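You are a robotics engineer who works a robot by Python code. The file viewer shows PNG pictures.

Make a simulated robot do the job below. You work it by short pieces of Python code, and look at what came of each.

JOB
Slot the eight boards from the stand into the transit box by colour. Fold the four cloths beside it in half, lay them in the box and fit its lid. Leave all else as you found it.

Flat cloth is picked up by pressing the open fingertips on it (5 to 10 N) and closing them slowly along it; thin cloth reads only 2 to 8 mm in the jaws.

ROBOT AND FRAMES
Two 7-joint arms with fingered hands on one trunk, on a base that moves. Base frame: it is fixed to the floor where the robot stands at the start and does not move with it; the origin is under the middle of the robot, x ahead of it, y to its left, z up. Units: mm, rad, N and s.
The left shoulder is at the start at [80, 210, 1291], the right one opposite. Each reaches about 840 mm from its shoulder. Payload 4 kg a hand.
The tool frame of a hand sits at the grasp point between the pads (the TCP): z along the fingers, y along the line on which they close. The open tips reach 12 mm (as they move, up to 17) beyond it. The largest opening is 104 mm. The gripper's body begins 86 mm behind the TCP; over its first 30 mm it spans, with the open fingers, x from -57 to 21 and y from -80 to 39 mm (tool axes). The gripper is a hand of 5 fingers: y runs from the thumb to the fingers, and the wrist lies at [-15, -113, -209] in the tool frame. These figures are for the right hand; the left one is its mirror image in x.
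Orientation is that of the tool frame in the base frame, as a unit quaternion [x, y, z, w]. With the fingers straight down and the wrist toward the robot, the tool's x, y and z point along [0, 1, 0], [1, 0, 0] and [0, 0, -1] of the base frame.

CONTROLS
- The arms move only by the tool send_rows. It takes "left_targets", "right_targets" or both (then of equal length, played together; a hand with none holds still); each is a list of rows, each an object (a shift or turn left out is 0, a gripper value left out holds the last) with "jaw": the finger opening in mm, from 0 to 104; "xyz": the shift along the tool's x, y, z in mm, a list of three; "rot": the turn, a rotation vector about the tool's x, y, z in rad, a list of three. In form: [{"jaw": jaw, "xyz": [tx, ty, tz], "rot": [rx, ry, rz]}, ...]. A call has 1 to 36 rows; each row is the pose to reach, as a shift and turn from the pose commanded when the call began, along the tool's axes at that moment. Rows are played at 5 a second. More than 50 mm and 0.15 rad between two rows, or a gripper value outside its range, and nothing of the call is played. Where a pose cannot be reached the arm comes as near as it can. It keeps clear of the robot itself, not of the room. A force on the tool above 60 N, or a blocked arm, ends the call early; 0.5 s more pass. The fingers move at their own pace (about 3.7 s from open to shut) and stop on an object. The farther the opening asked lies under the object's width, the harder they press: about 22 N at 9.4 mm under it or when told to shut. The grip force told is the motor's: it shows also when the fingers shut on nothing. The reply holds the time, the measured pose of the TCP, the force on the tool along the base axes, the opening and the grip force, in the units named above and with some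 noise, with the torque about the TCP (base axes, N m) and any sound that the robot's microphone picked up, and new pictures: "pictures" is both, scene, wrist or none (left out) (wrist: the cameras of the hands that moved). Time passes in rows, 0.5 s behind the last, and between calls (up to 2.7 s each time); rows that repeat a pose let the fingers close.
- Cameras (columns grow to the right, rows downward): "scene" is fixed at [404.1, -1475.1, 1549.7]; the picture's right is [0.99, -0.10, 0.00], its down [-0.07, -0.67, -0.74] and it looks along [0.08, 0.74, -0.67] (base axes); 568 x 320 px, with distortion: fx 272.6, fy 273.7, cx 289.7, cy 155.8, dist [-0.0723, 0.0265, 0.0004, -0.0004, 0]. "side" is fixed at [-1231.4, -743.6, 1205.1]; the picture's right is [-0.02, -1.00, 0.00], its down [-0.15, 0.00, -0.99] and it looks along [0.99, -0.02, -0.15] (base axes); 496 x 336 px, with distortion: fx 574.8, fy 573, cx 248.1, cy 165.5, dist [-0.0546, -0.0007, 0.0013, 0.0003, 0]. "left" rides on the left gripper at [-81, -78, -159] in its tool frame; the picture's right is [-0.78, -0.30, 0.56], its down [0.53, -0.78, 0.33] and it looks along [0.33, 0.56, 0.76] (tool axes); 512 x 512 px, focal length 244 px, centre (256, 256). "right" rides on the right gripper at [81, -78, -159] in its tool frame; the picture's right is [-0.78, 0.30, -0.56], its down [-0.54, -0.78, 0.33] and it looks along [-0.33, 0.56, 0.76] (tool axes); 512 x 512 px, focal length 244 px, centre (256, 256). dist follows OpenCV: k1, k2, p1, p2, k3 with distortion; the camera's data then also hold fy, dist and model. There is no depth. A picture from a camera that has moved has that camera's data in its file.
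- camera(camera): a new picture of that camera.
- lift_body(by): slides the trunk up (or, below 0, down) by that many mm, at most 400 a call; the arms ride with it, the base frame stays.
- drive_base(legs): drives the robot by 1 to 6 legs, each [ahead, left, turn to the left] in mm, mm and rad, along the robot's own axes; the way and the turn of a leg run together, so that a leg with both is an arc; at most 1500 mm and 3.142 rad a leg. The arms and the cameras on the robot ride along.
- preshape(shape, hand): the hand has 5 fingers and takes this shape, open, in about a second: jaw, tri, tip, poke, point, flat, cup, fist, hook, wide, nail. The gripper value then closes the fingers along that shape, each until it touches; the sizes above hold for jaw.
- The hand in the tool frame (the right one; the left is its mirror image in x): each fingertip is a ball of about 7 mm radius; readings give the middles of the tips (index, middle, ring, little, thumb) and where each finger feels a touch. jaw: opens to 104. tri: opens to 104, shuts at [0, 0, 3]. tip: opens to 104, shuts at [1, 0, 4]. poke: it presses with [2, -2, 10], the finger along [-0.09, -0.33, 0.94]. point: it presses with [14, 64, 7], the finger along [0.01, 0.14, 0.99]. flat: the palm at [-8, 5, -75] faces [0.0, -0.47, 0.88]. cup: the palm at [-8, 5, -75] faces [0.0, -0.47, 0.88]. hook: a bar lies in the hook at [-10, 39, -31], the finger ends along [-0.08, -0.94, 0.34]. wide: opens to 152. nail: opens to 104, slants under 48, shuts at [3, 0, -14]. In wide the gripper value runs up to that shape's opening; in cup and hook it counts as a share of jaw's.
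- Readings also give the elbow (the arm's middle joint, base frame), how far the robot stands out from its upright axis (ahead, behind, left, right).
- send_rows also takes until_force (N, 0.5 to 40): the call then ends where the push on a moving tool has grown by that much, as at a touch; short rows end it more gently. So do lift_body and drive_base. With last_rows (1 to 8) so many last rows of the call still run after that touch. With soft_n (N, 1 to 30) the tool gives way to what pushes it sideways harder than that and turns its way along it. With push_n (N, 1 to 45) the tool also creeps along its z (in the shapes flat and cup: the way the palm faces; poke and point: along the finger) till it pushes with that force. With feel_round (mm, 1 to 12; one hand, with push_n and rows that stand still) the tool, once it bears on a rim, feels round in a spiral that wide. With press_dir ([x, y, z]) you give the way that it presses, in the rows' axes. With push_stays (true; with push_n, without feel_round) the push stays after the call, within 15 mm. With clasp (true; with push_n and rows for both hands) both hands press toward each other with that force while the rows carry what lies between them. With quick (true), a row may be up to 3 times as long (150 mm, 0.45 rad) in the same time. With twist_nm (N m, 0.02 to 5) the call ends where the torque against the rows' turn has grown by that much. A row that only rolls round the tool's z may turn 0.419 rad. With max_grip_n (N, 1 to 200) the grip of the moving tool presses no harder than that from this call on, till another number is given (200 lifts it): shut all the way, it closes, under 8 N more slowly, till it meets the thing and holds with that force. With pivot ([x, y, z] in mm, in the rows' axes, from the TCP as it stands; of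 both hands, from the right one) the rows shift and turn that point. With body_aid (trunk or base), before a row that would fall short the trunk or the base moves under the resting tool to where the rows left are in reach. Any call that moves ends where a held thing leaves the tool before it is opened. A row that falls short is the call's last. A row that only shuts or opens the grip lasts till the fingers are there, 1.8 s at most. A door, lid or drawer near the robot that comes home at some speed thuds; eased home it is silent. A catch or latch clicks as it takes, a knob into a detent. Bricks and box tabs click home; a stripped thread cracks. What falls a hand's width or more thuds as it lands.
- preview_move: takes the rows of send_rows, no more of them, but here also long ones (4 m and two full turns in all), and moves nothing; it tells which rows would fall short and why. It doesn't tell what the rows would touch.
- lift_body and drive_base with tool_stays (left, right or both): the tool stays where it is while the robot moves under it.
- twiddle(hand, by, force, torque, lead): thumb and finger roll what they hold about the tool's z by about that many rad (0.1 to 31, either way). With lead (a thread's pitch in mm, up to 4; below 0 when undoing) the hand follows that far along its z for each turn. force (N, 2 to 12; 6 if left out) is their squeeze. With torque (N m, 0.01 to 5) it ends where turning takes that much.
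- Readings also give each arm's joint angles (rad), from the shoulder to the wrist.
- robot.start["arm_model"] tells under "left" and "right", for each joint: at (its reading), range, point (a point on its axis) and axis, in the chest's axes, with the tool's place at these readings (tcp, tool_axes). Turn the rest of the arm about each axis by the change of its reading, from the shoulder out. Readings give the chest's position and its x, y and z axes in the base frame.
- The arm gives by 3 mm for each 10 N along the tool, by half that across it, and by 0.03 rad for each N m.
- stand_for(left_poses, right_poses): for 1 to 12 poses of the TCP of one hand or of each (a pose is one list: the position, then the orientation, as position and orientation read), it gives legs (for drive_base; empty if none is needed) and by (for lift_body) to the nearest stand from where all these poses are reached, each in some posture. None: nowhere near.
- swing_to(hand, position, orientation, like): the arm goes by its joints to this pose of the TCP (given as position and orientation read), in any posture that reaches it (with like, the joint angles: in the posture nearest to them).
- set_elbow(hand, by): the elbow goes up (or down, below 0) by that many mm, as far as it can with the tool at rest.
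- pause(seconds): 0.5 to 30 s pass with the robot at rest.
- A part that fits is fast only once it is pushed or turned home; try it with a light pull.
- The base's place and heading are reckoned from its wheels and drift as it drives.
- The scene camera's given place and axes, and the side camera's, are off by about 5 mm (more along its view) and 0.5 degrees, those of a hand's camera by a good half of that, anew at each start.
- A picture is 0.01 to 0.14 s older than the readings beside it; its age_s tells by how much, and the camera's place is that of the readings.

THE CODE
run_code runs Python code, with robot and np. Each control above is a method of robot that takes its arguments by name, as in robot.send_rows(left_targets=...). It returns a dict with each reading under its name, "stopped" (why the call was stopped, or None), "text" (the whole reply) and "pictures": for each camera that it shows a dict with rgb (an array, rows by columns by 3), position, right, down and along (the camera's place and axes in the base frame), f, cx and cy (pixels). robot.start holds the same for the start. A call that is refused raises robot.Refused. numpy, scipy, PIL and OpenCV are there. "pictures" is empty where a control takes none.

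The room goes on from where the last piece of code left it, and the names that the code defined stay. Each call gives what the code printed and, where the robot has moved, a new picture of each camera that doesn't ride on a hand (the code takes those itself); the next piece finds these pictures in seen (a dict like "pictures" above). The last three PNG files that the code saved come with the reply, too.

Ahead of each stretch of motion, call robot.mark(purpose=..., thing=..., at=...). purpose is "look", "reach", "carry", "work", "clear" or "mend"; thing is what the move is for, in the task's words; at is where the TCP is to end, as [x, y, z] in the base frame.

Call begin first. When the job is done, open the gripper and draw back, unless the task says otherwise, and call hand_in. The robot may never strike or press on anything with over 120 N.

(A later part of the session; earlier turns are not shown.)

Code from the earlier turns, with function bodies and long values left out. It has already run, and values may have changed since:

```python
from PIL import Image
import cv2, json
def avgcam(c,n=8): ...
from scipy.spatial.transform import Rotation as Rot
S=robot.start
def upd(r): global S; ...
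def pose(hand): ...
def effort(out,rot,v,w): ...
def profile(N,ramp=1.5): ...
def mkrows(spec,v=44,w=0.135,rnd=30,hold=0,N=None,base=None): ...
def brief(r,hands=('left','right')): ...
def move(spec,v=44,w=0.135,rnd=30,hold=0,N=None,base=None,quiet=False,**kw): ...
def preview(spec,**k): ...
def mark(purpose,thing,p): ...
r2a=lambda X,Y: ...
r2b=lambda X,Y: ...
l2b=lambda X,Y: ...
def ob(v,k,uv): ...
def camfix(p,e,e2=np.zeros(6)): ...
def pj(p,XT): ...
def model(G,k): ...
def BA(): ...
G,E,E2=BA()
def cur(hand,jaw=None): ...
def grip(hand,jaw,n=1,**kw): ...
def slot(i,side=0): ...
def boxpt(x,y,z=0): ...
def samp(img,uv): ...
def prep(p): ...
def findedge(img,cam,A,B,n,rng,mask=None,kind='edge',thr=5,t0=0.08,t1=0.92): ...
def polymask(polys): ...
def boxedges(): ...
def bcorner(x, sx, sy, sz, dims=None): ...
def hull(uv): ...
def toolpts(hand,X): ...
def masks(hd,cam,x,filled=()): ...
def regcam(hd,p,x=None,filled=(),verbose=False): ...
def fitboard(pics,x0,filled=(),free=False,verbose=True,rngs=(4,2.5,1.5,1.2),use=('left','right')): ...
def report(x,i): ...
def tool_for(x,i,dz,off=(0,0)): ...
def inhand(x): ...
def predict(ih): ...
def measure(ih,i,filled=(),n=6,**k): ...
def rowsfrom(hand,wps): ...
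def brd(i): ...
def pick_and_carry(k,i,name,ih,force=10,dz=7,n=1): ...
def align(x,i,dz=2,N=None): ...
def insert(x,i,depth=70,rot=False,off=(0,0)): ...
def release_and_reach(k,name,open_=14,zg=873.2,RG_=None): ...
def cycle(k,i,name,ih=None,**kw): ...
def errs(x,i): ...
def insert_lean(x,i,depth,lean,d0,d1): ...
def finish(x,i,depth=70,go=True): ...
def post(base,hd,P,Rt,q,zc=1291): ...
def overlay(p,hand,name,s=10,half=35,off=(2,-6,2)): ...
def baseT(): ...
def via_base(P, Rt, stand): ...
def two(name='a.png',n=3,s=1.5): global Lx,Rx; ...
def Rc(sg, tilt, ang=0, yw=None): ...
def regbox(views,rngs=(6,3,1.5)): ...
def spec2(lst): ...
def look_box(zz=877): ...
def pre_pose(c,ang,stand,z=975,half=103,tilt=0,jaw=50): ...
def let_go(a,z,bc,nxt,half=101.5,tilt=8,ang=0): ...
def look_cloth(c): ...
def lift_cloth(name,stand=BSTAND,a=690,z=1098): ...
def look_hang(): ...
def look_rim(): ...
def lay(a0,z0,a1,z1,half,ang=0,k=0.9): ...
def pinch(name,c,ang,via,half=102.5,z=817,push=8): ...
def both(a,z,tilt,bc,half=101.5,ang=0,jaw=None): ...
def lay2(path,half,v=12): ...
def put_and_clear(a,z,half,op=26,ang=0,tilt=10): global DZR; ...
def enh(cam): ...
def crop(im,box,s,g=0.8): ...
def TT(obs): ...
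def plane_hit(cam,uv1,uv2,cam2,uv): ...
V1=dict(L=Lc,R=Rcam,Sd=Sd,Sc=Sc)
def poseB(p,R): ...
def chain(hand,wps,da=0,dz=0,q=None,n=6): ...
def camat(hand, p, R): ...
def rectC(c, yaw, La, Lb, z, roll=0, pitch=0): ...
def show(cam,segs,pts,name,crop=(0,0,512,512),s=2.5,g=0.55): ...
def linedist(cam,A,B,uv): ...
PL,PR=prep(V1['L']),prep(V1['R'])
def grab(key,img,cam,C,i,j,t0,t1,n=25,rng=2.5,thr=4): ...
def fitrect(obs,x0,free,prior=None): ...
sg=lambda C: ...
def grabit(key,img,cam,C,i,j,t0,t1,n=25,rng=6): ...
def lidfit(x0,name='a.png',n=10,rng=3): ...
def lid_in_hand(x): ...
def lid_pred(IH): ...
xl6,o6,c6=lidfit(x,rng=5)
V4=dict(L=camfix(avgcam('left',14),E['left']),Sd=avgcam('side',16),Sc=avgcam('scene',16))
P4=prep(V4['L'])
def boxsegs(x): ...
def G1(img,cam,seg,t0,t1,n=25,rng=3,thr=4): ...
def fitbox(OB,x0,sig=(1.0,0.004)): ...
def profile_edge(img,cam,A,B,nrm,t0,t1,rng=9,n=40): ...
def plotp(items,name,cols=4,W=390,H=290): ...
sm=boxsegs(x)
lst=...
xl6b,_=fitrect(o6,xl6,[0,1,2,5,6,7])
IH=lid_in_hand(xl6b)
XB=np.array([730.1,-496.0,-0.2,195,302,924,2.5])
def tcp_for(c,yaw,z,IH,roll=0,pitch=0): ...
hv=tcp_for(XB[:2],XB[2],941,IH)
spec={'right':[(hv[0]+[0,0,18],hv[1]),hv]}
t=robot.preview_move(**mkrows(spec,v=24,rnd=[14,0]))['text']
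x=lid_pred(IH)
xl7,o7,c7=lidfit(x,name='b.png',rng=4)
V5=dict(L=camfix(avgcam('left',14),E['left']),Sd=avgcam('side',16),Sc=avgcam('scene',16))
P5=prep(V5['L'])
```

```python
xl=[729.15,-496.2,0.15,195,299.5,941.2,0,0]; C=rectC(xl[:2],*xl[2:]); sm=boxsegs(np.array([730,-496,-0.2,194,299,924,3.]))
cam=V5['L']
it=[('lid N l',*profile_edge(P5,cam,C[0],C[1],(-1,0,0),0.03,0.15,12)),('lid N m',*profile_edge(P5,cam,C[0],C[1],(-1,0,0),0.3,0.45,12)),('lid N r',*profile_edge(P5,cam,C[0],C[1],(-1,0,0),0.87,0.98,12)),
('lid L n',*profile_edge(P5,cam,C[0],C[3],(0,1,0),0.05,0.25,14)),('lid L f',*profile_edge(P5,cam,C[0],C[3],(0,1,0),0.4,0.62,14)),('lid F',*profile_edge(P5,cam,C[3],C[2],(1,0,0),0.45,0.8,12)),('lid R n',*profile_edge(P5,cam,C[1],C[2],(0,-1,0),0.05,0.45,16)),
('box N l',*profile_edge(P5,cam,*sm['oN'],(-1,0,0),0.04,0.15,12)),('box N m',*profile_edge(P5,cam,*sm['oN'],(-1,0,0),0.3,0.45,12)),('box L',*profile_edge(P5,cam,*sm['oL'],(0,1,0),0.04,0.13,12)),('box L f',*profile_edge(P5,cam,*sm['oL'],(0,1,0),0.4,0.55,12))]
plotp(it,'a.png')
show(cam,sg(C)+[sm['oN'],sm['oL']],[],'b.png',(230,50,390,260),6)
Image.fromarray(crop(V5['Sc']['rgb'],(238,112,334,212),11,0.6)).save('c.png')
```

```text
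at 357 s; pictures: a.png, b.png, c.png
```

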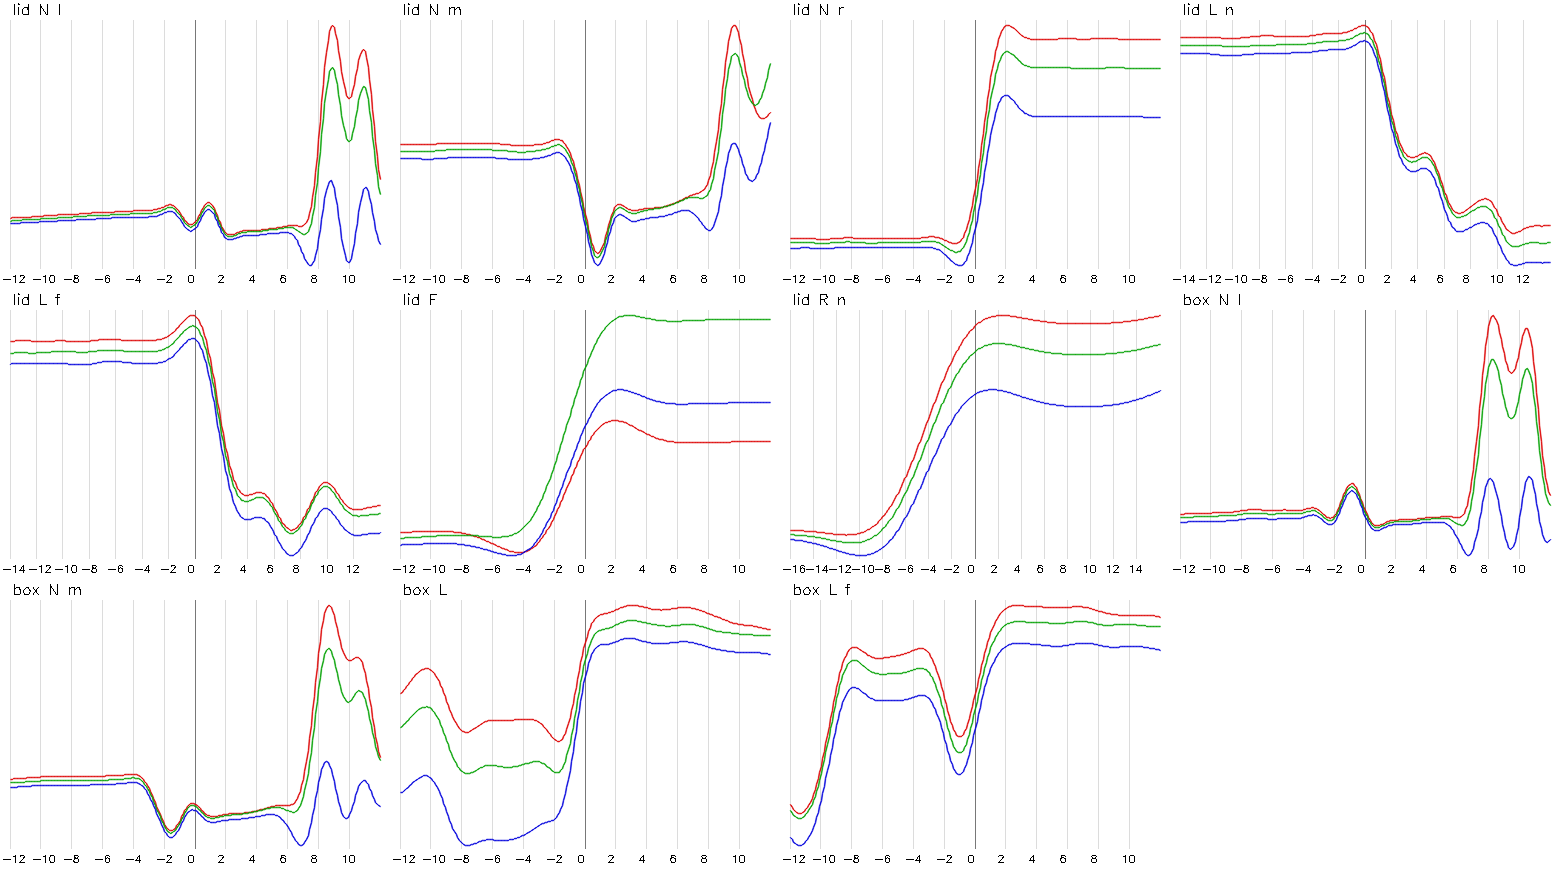

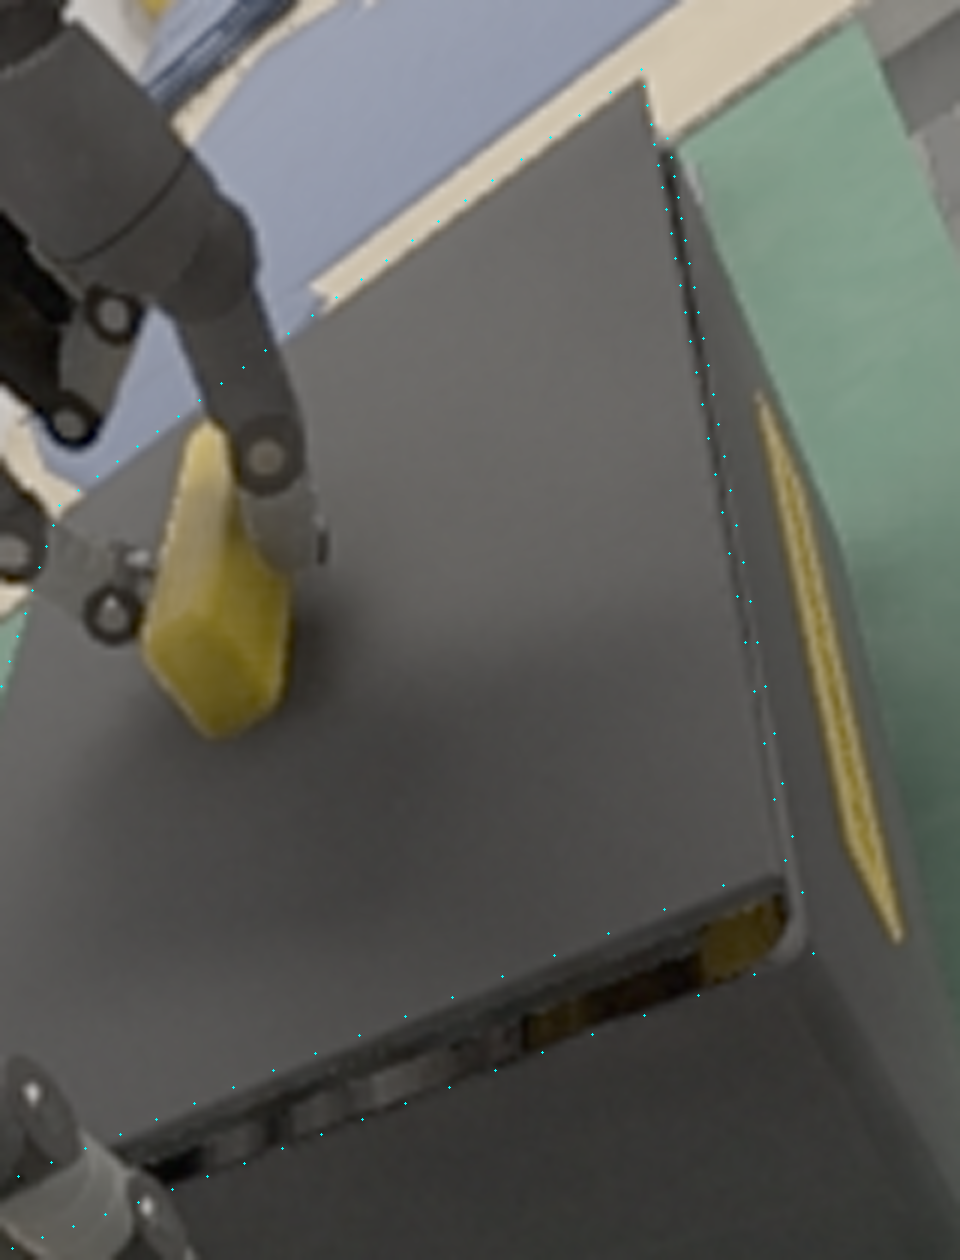

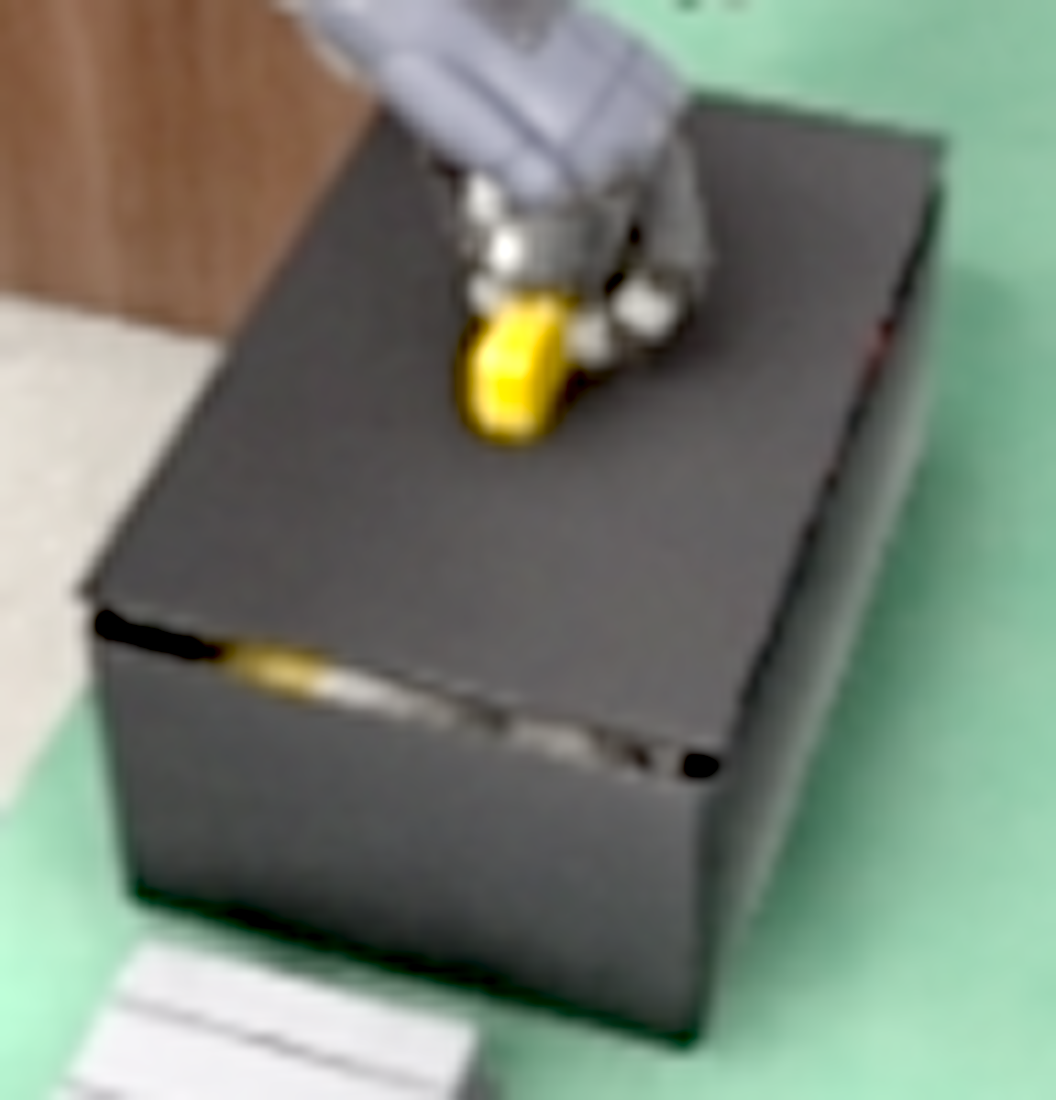

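```python
p,R=pose('right'); Rn=Rot.from_euler('z',-0.33,degrees=True).as_matrix()@R; pn=p+[0.9,-0.1,0]
mark('carry','lid',pn-[0,0,14])
wps=[(pn-[0,0,d],Rn) for d in(2,4.5,7,9.5,12,14,16,18)]
r=upd(robot.send_rows(right_targets=rowsfrom('right',wps),until_force=7)); brief(r,['right']); print(S['right_fingertips'],[l for l in S['text'].split('\n') if 'sound' in l or 'heard' in l or 'mean' in l or 'torque' in l])
def lidlook():
    global V5,P5
    V5=dict(L=camfix(avgcam('left',12),E['left']),Sd=avgcam('side',12),Sc=avgcam('scene',12)); P5=prep(V5['L'])
    show(V5['L'],[],[],'a.png',(220,40,420,320),4)
    Image.fromarray(crop(V5['Sd']['rgb'],(172,140,304,225),10,0.7)).save('b.png')
    Image.fromarray(crop(V5['Sc']['rgb'],(238,112,334,212),9,0.6)).save('c.png')
x=lid_pred(IH); print(np.round(x,2)); xl8,o8,c8=lidfit(x,name=None,rng=3); fitrect(o8,xl8,[0,1,2,5,6,7]); lidlook()
```

```text
t=359.7 stopped=stopped in row 8 (right hand): the force on the tool changed by as much as was asked; the commanded pose now lies on the row's line, as far along as the tool got
 right p=[ 733.2 -496.2  944.5] y=[0.999, -0.039, -0.006] z=[-0.006, -0.006, -1.0] F=[-1.  1.  0.] gap=9.7 grip=6.5
   right_touch: [[8.2, 6.3, 4.9], [-7.6, 8.1, 3.8], -, -, [0.1, -10.9, 4.2]] | right joints allow a turn about the tool's z of: [1.92, -3.84] | stopped in row 8 (right hand): the force on the tool changed by as much as was asked; the commanded pose now lies on the row's line, as far along as the tool got
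[[8.9, 12.4, 4.6], [-8.2, 13.1, 3.6], [-25.5, -3.7, -65.4], [-37.1, -5.3, -70.0], [-0.8, -16.0, 4.0]] ['left_torque: [-0.04, -0.01, 0.0]', 'right_torque: [-0.14, -0.49, -0.03]']
[ 730.88 -496.48   -0.38  194.1   298.3   928.06   -0.06    0.18]
[ 729.84 -496.54   -0.29  194.1   298.3   928.06   -0.06    0.18] [(29, 0.12, 0.17), (20, 0.18, 0.2), (25, -1.69, 0.14), (30, -0.04, 0.05)]
[ 729.84 -497.35   -0.3   194.1   298.3   929.04    0.3    -0.19] [(29, 0.0, 0.12), (20, -0.02, 0.19), (25, -0.03, 0.15), (30, 0.01, 0.1)]
at 360 s; pictures: scene, side, a.png, b.png, c.png
```

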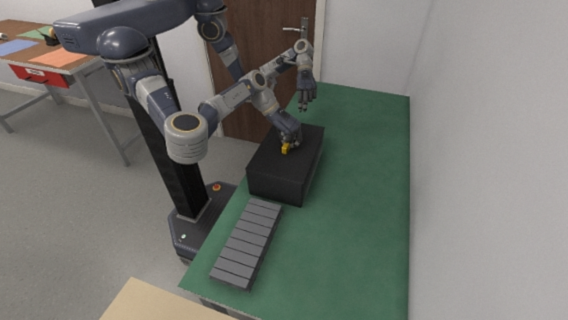

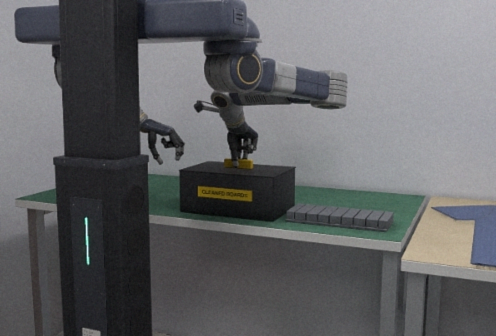

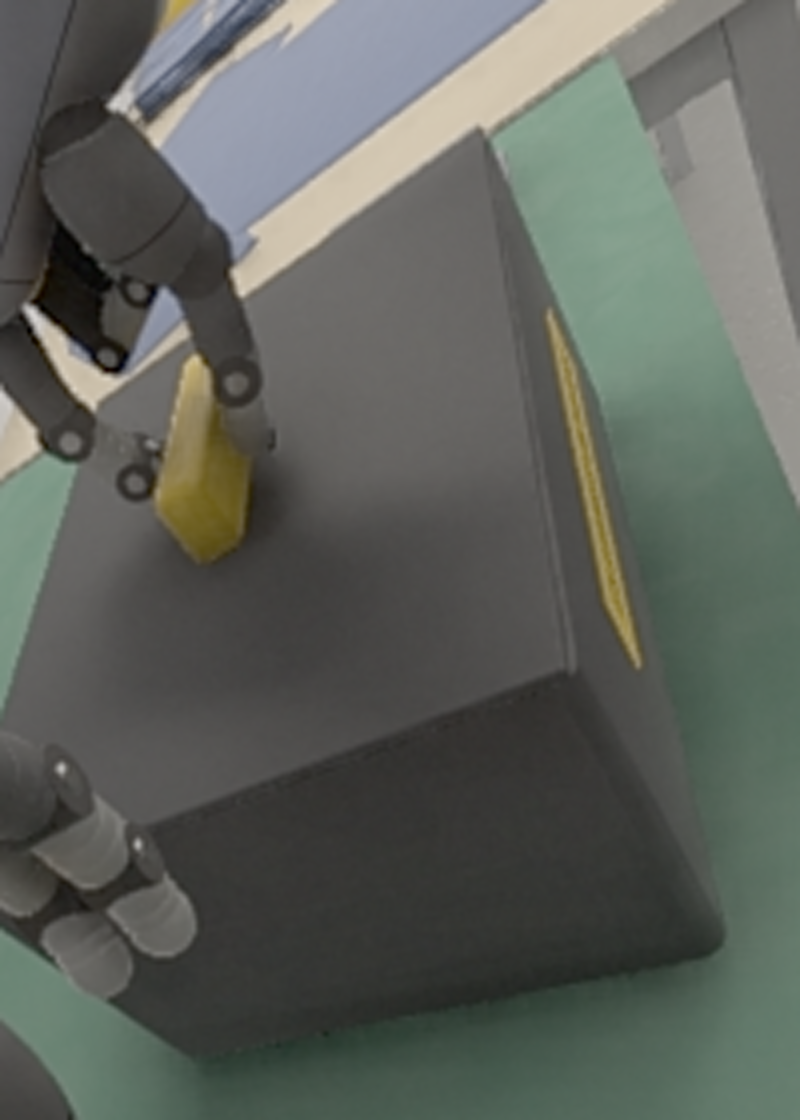

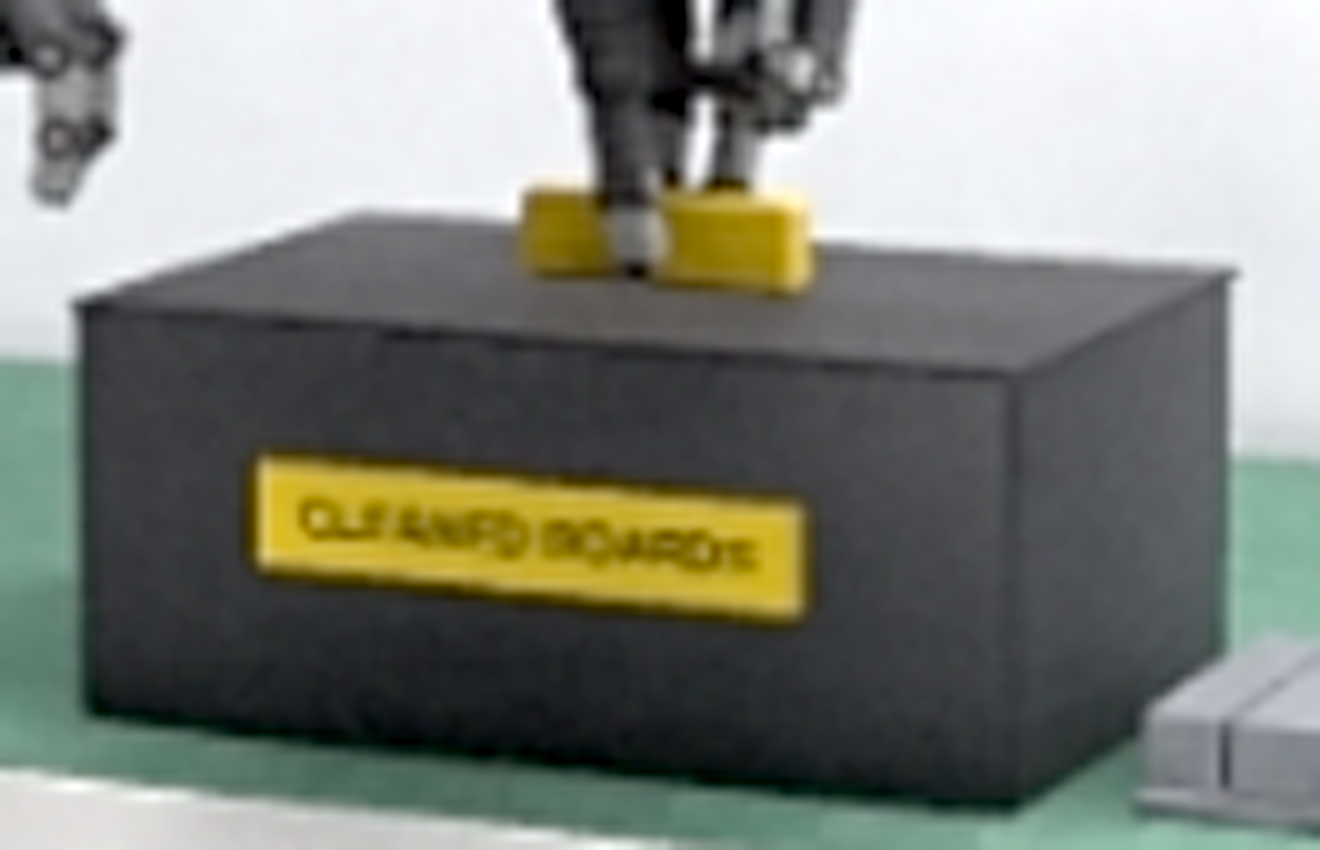

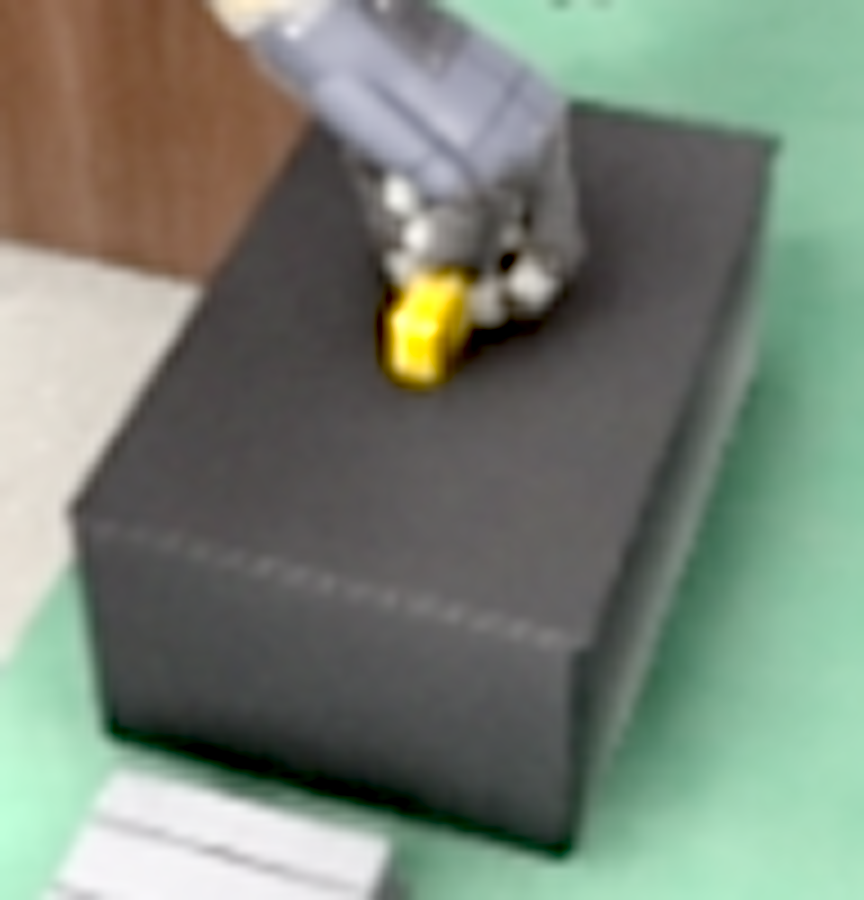

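```python
p,R=pose('right'); PSEAT=p.copy()
mark('work','lid',p-[0,0,3])
r=upd(robot.send_rows(right_targets=[{}]*8,push_n=25)); brief(r,['right']); print([l for l in S['text'].split('\n') if not l.startswith('left')])
xl9,o9,c9=lidfit(xl8,name=None,rng=5); fitrect(o9,xl9,[0,1,2,5,6,7]); lidlook()
```

```text
t=361.4 stopped=None
 right p=[ 733.4 -495.6  941.4] y=[0.999, -0.039, -0.001] z=[-0.001, 0.003, -1.0] F=[-2.2 -1.1 22.4] gap=10.0 grip=7.1
   right_touch: [[8.0, 7.3, 5.4], [-8.5, 7.3, 3.1], -, -, [1.1, -15.2, 7.8]] | right joints allow a turn about the tool's z of: [1.92, -3.84]
['t: 361.4', 'right_position: [468.4, -751.0, 941.4]', 'right_orientation: [0.849, 0.528, 0.001, -0.001]', 'right_contact_force: [-2.4, -0.1, 22.4]', 'right_mean force: [-1.15, -0.07, 17.52]', 'right_torque: [0.14, -0.16, 0.2]', 'right_finger_gap: 10.0', 'right_grasp_force: 7.1', 'right_shape: tri', 'right_fingertips: [[8.9, 12.3, 4.2], [-8.4, 12.2, 3.3], [-25.5, -3.7, -65.4], [-37.1, -5.3, -70.0], [-0.8, -16.0, 4.0]]', 'right_touch: [[8.0, 7.3, 5.4], [-8.5, 7.3, 3.1], -, -, [1.1, -15.2, 7.8]]', 'right_joint angles: [0.463, 1.384, -1.696, 1.854, 0.71, -1.44, 1.51]', 'right_elbow: [210.0, -975.0, 1167.0]', "right joints allow a turn about the tool's z of: [1.92, -3.84]", 'trunk travel left (down, up): [-595.0, 245.0]', 'robot x, y, heading: [54.3, -504.5, -0.424]', 'stands out: [530.0, 270.0, 390.0, 420.0]', 'chest position: [53.3, -509.5, 1219.9]', 'chest axes: [[0.9113, -0.4118, -0.0003], [0.4118, 0.9113, -0.0001], [0.0003, 0.0, 1.0]]']
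[ 730.07 -496.57   -0.28  194.1   298.3   928.06   -0.06    0.18] [(30, 0.11, 0.19), (20, 0.05, 0.19), (25, -1.57, 0.15), (30, -0.02, 0.07)]
[ 730.06 -497.35   -0.29  194.1   298.3   928.9     0.3    -0.18] [(30, 0.0, 0.13), (20, -0.02, 0.17), (25, -0.03, 0.13), (30, 0.01, 0.09)]
at 361 s; pictures: scene, side, a.png, b.png, c.png
```

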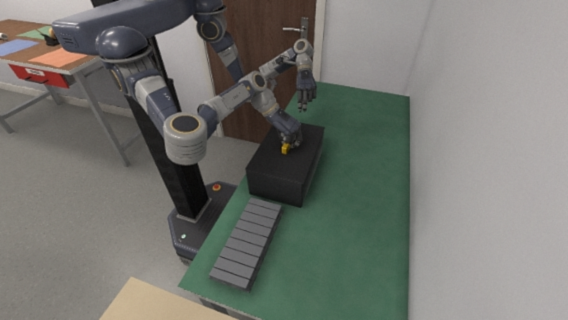

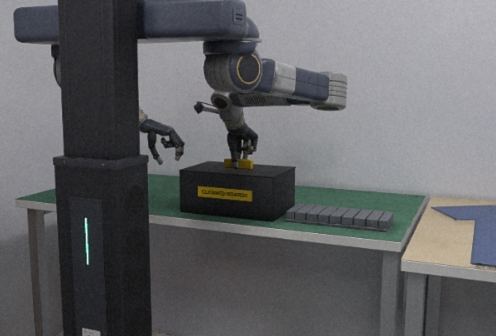

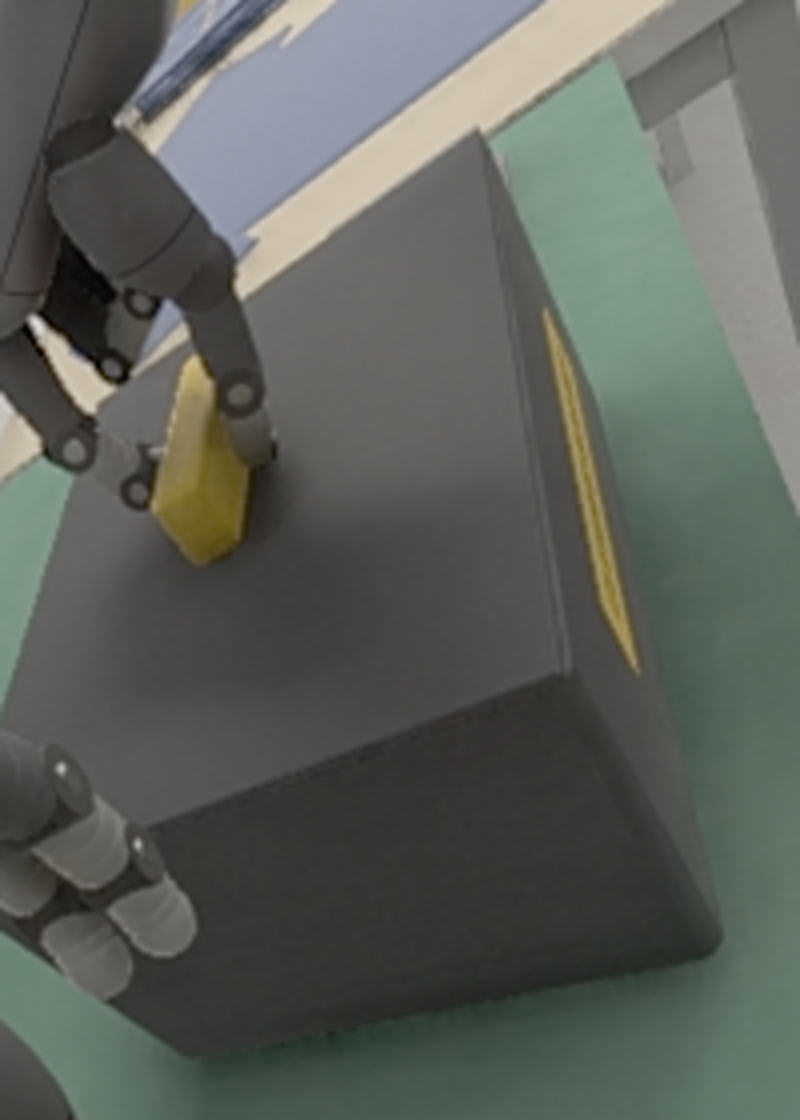

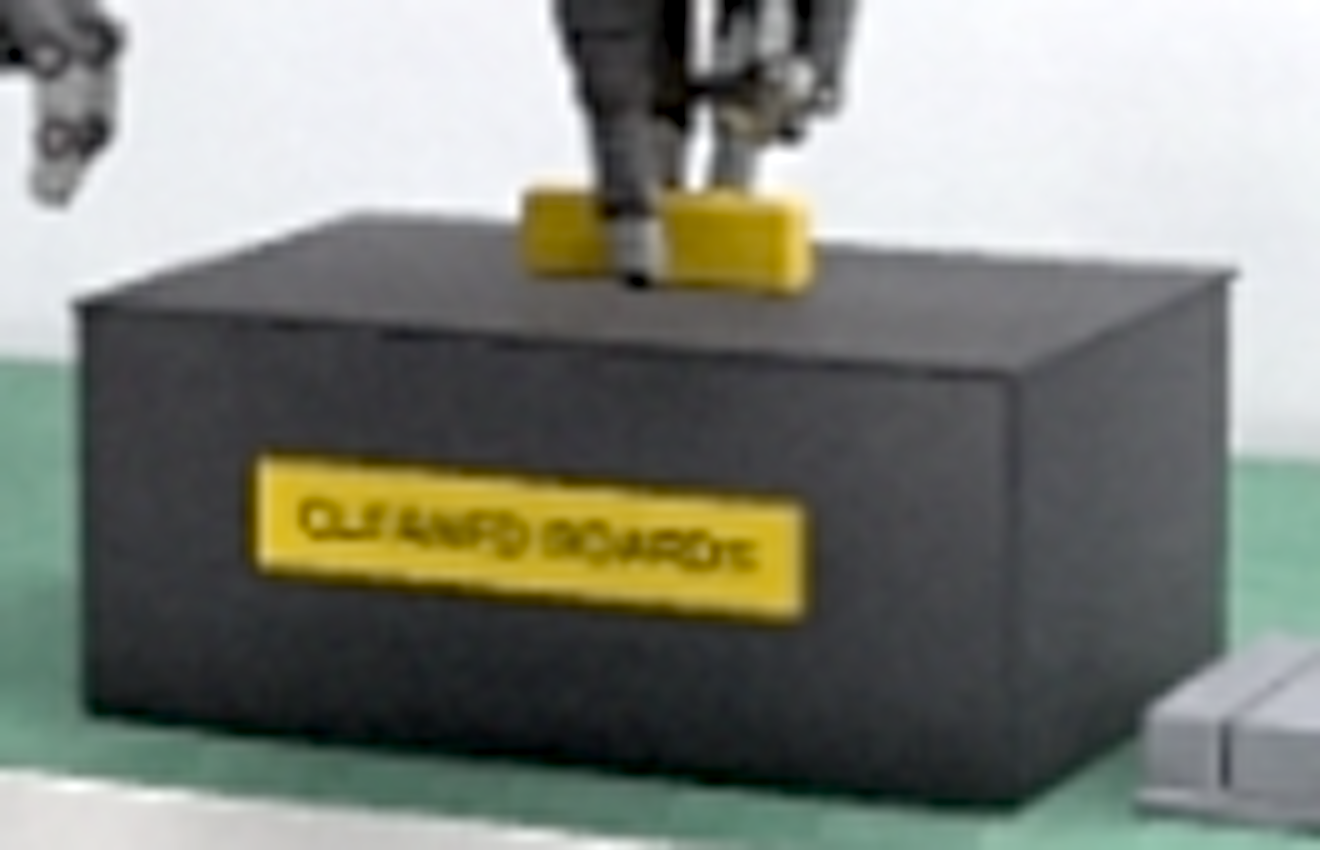

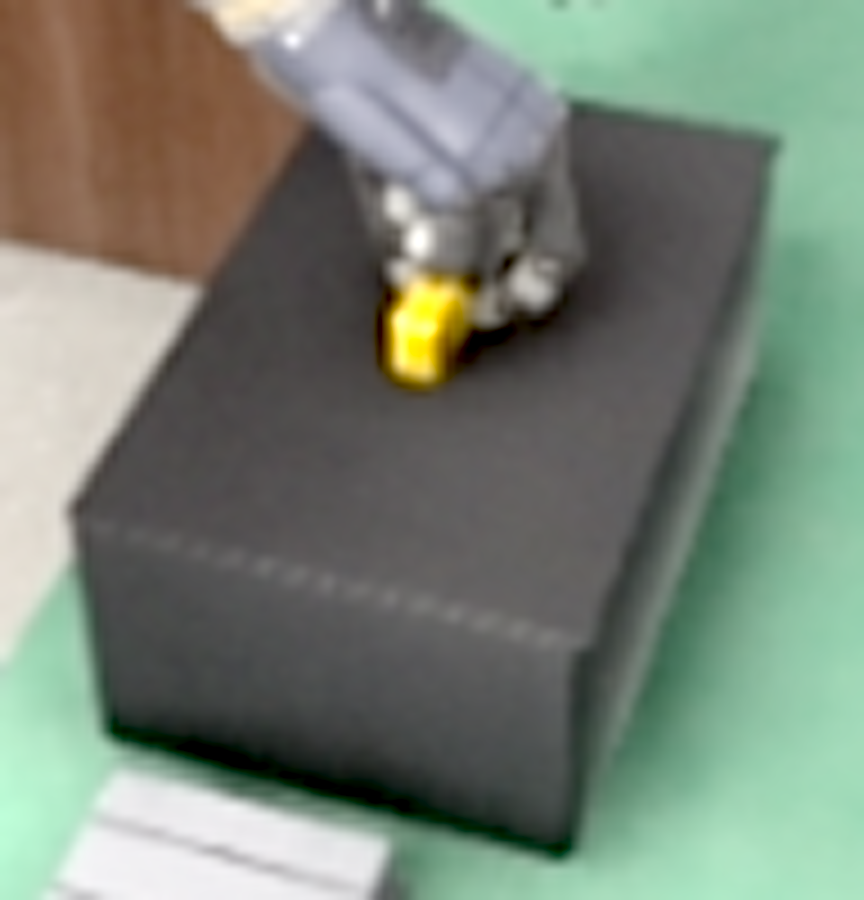

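```python
rr=robot.camera(camera='left'); print(rr['text'][:900])
cam=V5['L']; sm=boxsegs(np.array([730,-496,-0.2,194,299,924,3.]))
# vertical profiles down the left wall's outer plane and the near wall's
A,B=sm['oL']; A=A+[0,1.5,0];B=B+[0,1.5,0]
it=[('L n',*profile_edge(P5,cam,A,B,(0,0,-1),0.06,0.25,12)),('L f',*profile_edge(P5,cam,A,B,(0,0,-1),0.35,0.6,12)),('L n open',*profile_edge(P4,V4['L'],A,B,(0,0,-1),0.06,0.25,12)),('L f open',*profile_edge(P4,V4['L'],A,B,(0,0,-1),0.35,0.6,12))]
Ab,Bb=sm['bL']
it+=[('bottom now',*profile_edge(P5,cam,Ab,Bb,(0,0,-1),0.1,0.4,12)),('bottom open',*profile_edge(P4,V4['L'],Ab,Bb,(0,0,-1),0.1,0.4,12))]
plotp(it,'a.png')
Image.fromarray(crop(cam['rgb'],(300,180,390,250),14,0.7)).save('b.png')
```

```text
taken
at 361 s; pictures: a.png, b.png
```

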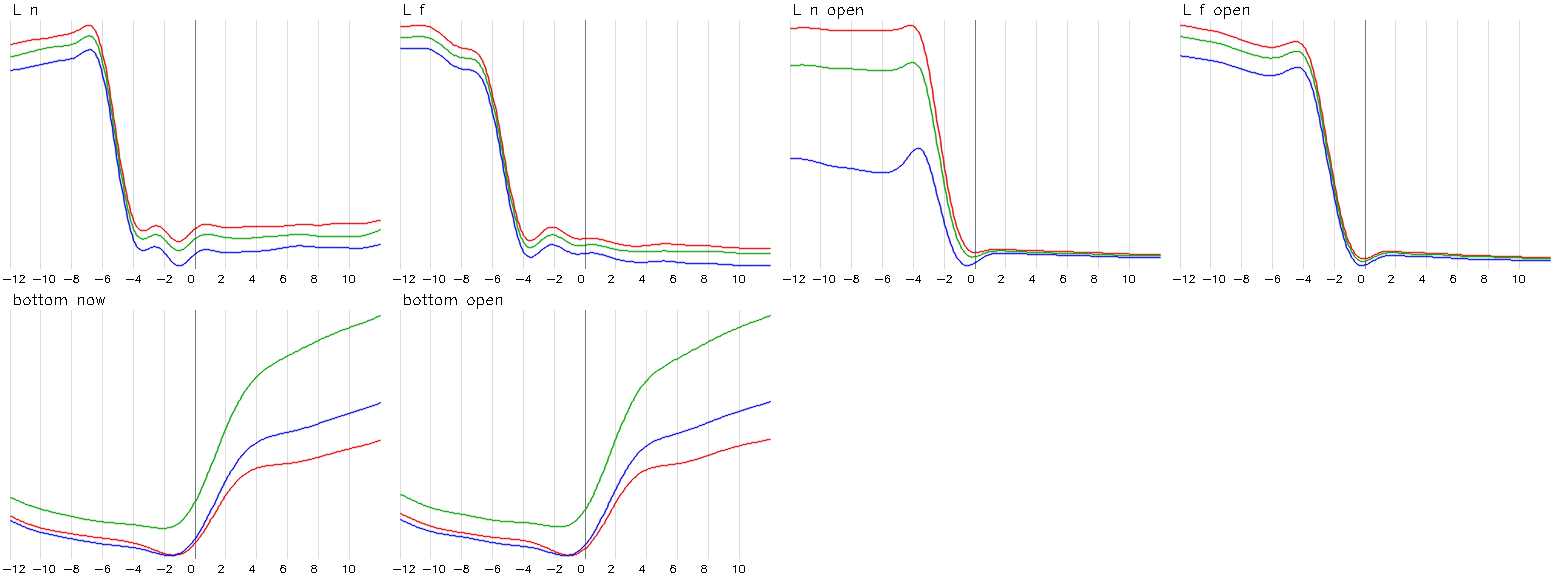

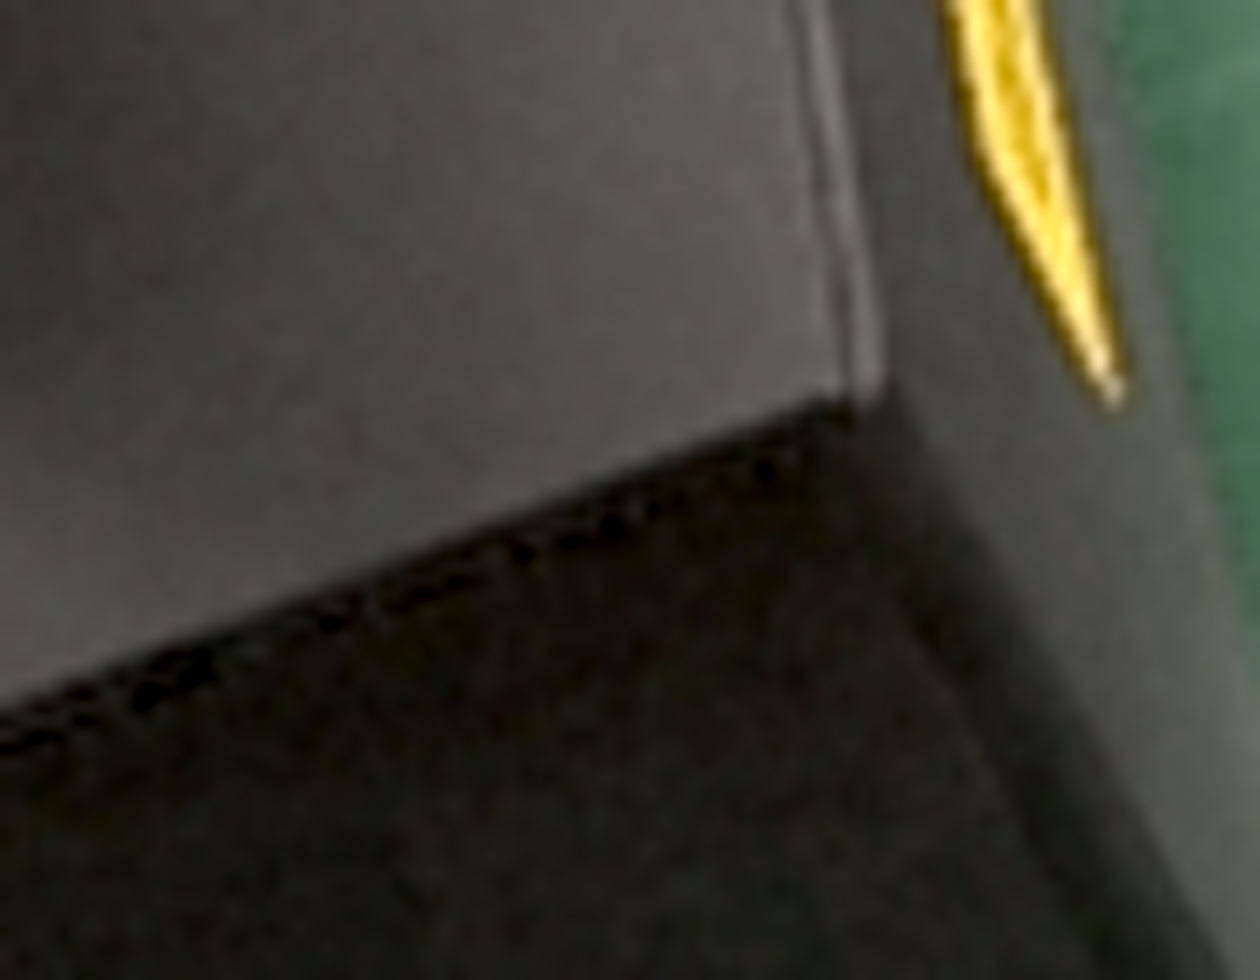

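```python
r=upd(robot.pause(seconds=0.5)); brief(r,['right']); print([l for l in S['text'].split('\n') if 'right_mean' in l or 'right_contact' in l])
```

```text
t=361.9 stopped=None
 right p=[ 733.4 -495.6  941.4] y=[0.999, -0.039, -0.001] z=[-0.001, 0.003, -1.0] F=[-1.9 -1.1 21.8] gap=10.0 grip=6.8
   right_touch: [[8.8, 7.1, 5.4], [-8.3, 7.0, 3.5], -, -, [0.5, -15.2, 9.1]]
['right_contact_force: [-2.2, -0.2, 21.8]', 'right_mean force: [-2.2, -0.18, 21.92]']
at 362 s; pictures: scene, side
```

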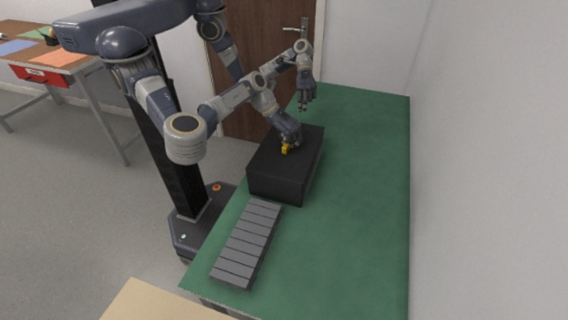

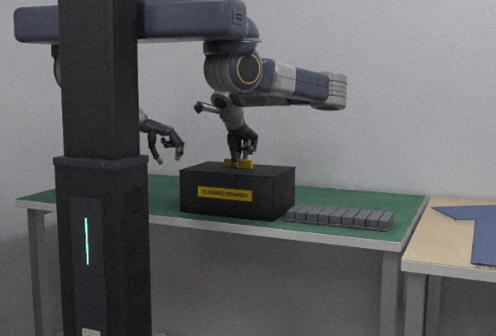

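```python
p,R=pose('right'); mark('work','lid',p+[0,0,3])
r=upd(robot.send_rows(right_targets=rowsfrom('right',[(p+[0,0,d],R) for d in(3,6,8.5,10.5,10.5,10.5)]))); brief(r,['right']); print([l for l in S['text'].split('\n') if 'right_mean' in l or 'sound' in l or 'heard' in l])
P5b,camb=P5,V5['L']; lidlook()
plotp([('L before',*profile_edge(P5b,camb,A,B,(0,0,-1),0.06,0.25,12)),('L now',*profile_edge(P5,V5['L'],A,B,(0,0,-1),0.06,0.25,12)),('bottom before',*profile_edge(P5b,camb,Ab,Bb,(0,0,-1),0.1,0.4,12)),('bottom now',*profile_edge(P5,V5['L'],Ab,Bb,(0,0,-1),0.1,0.4,12))],'c.png')
```

```text
t=363.2 stopped=None
 right p=[ 733.  -495.9  942.6] y=[0.999, -0.039, -0.004] z=[-0.004, -0.002, -1.0] F=[0.2 1.3 2.8] gap=8.8 grip=7.3
   right_touch: [[9.1, 7.3, 4.8], [-8.4, 8.3, 3.7], -, -, [0.2, -11.1, 4.8]] | right joints allow a turn about the tool's z of: [1.92, -3.84]
['right_mean force: [0.51, 1.07, 2.84]']
at 363 s; pictures: scene, side, a.png, b.png, c.png
```

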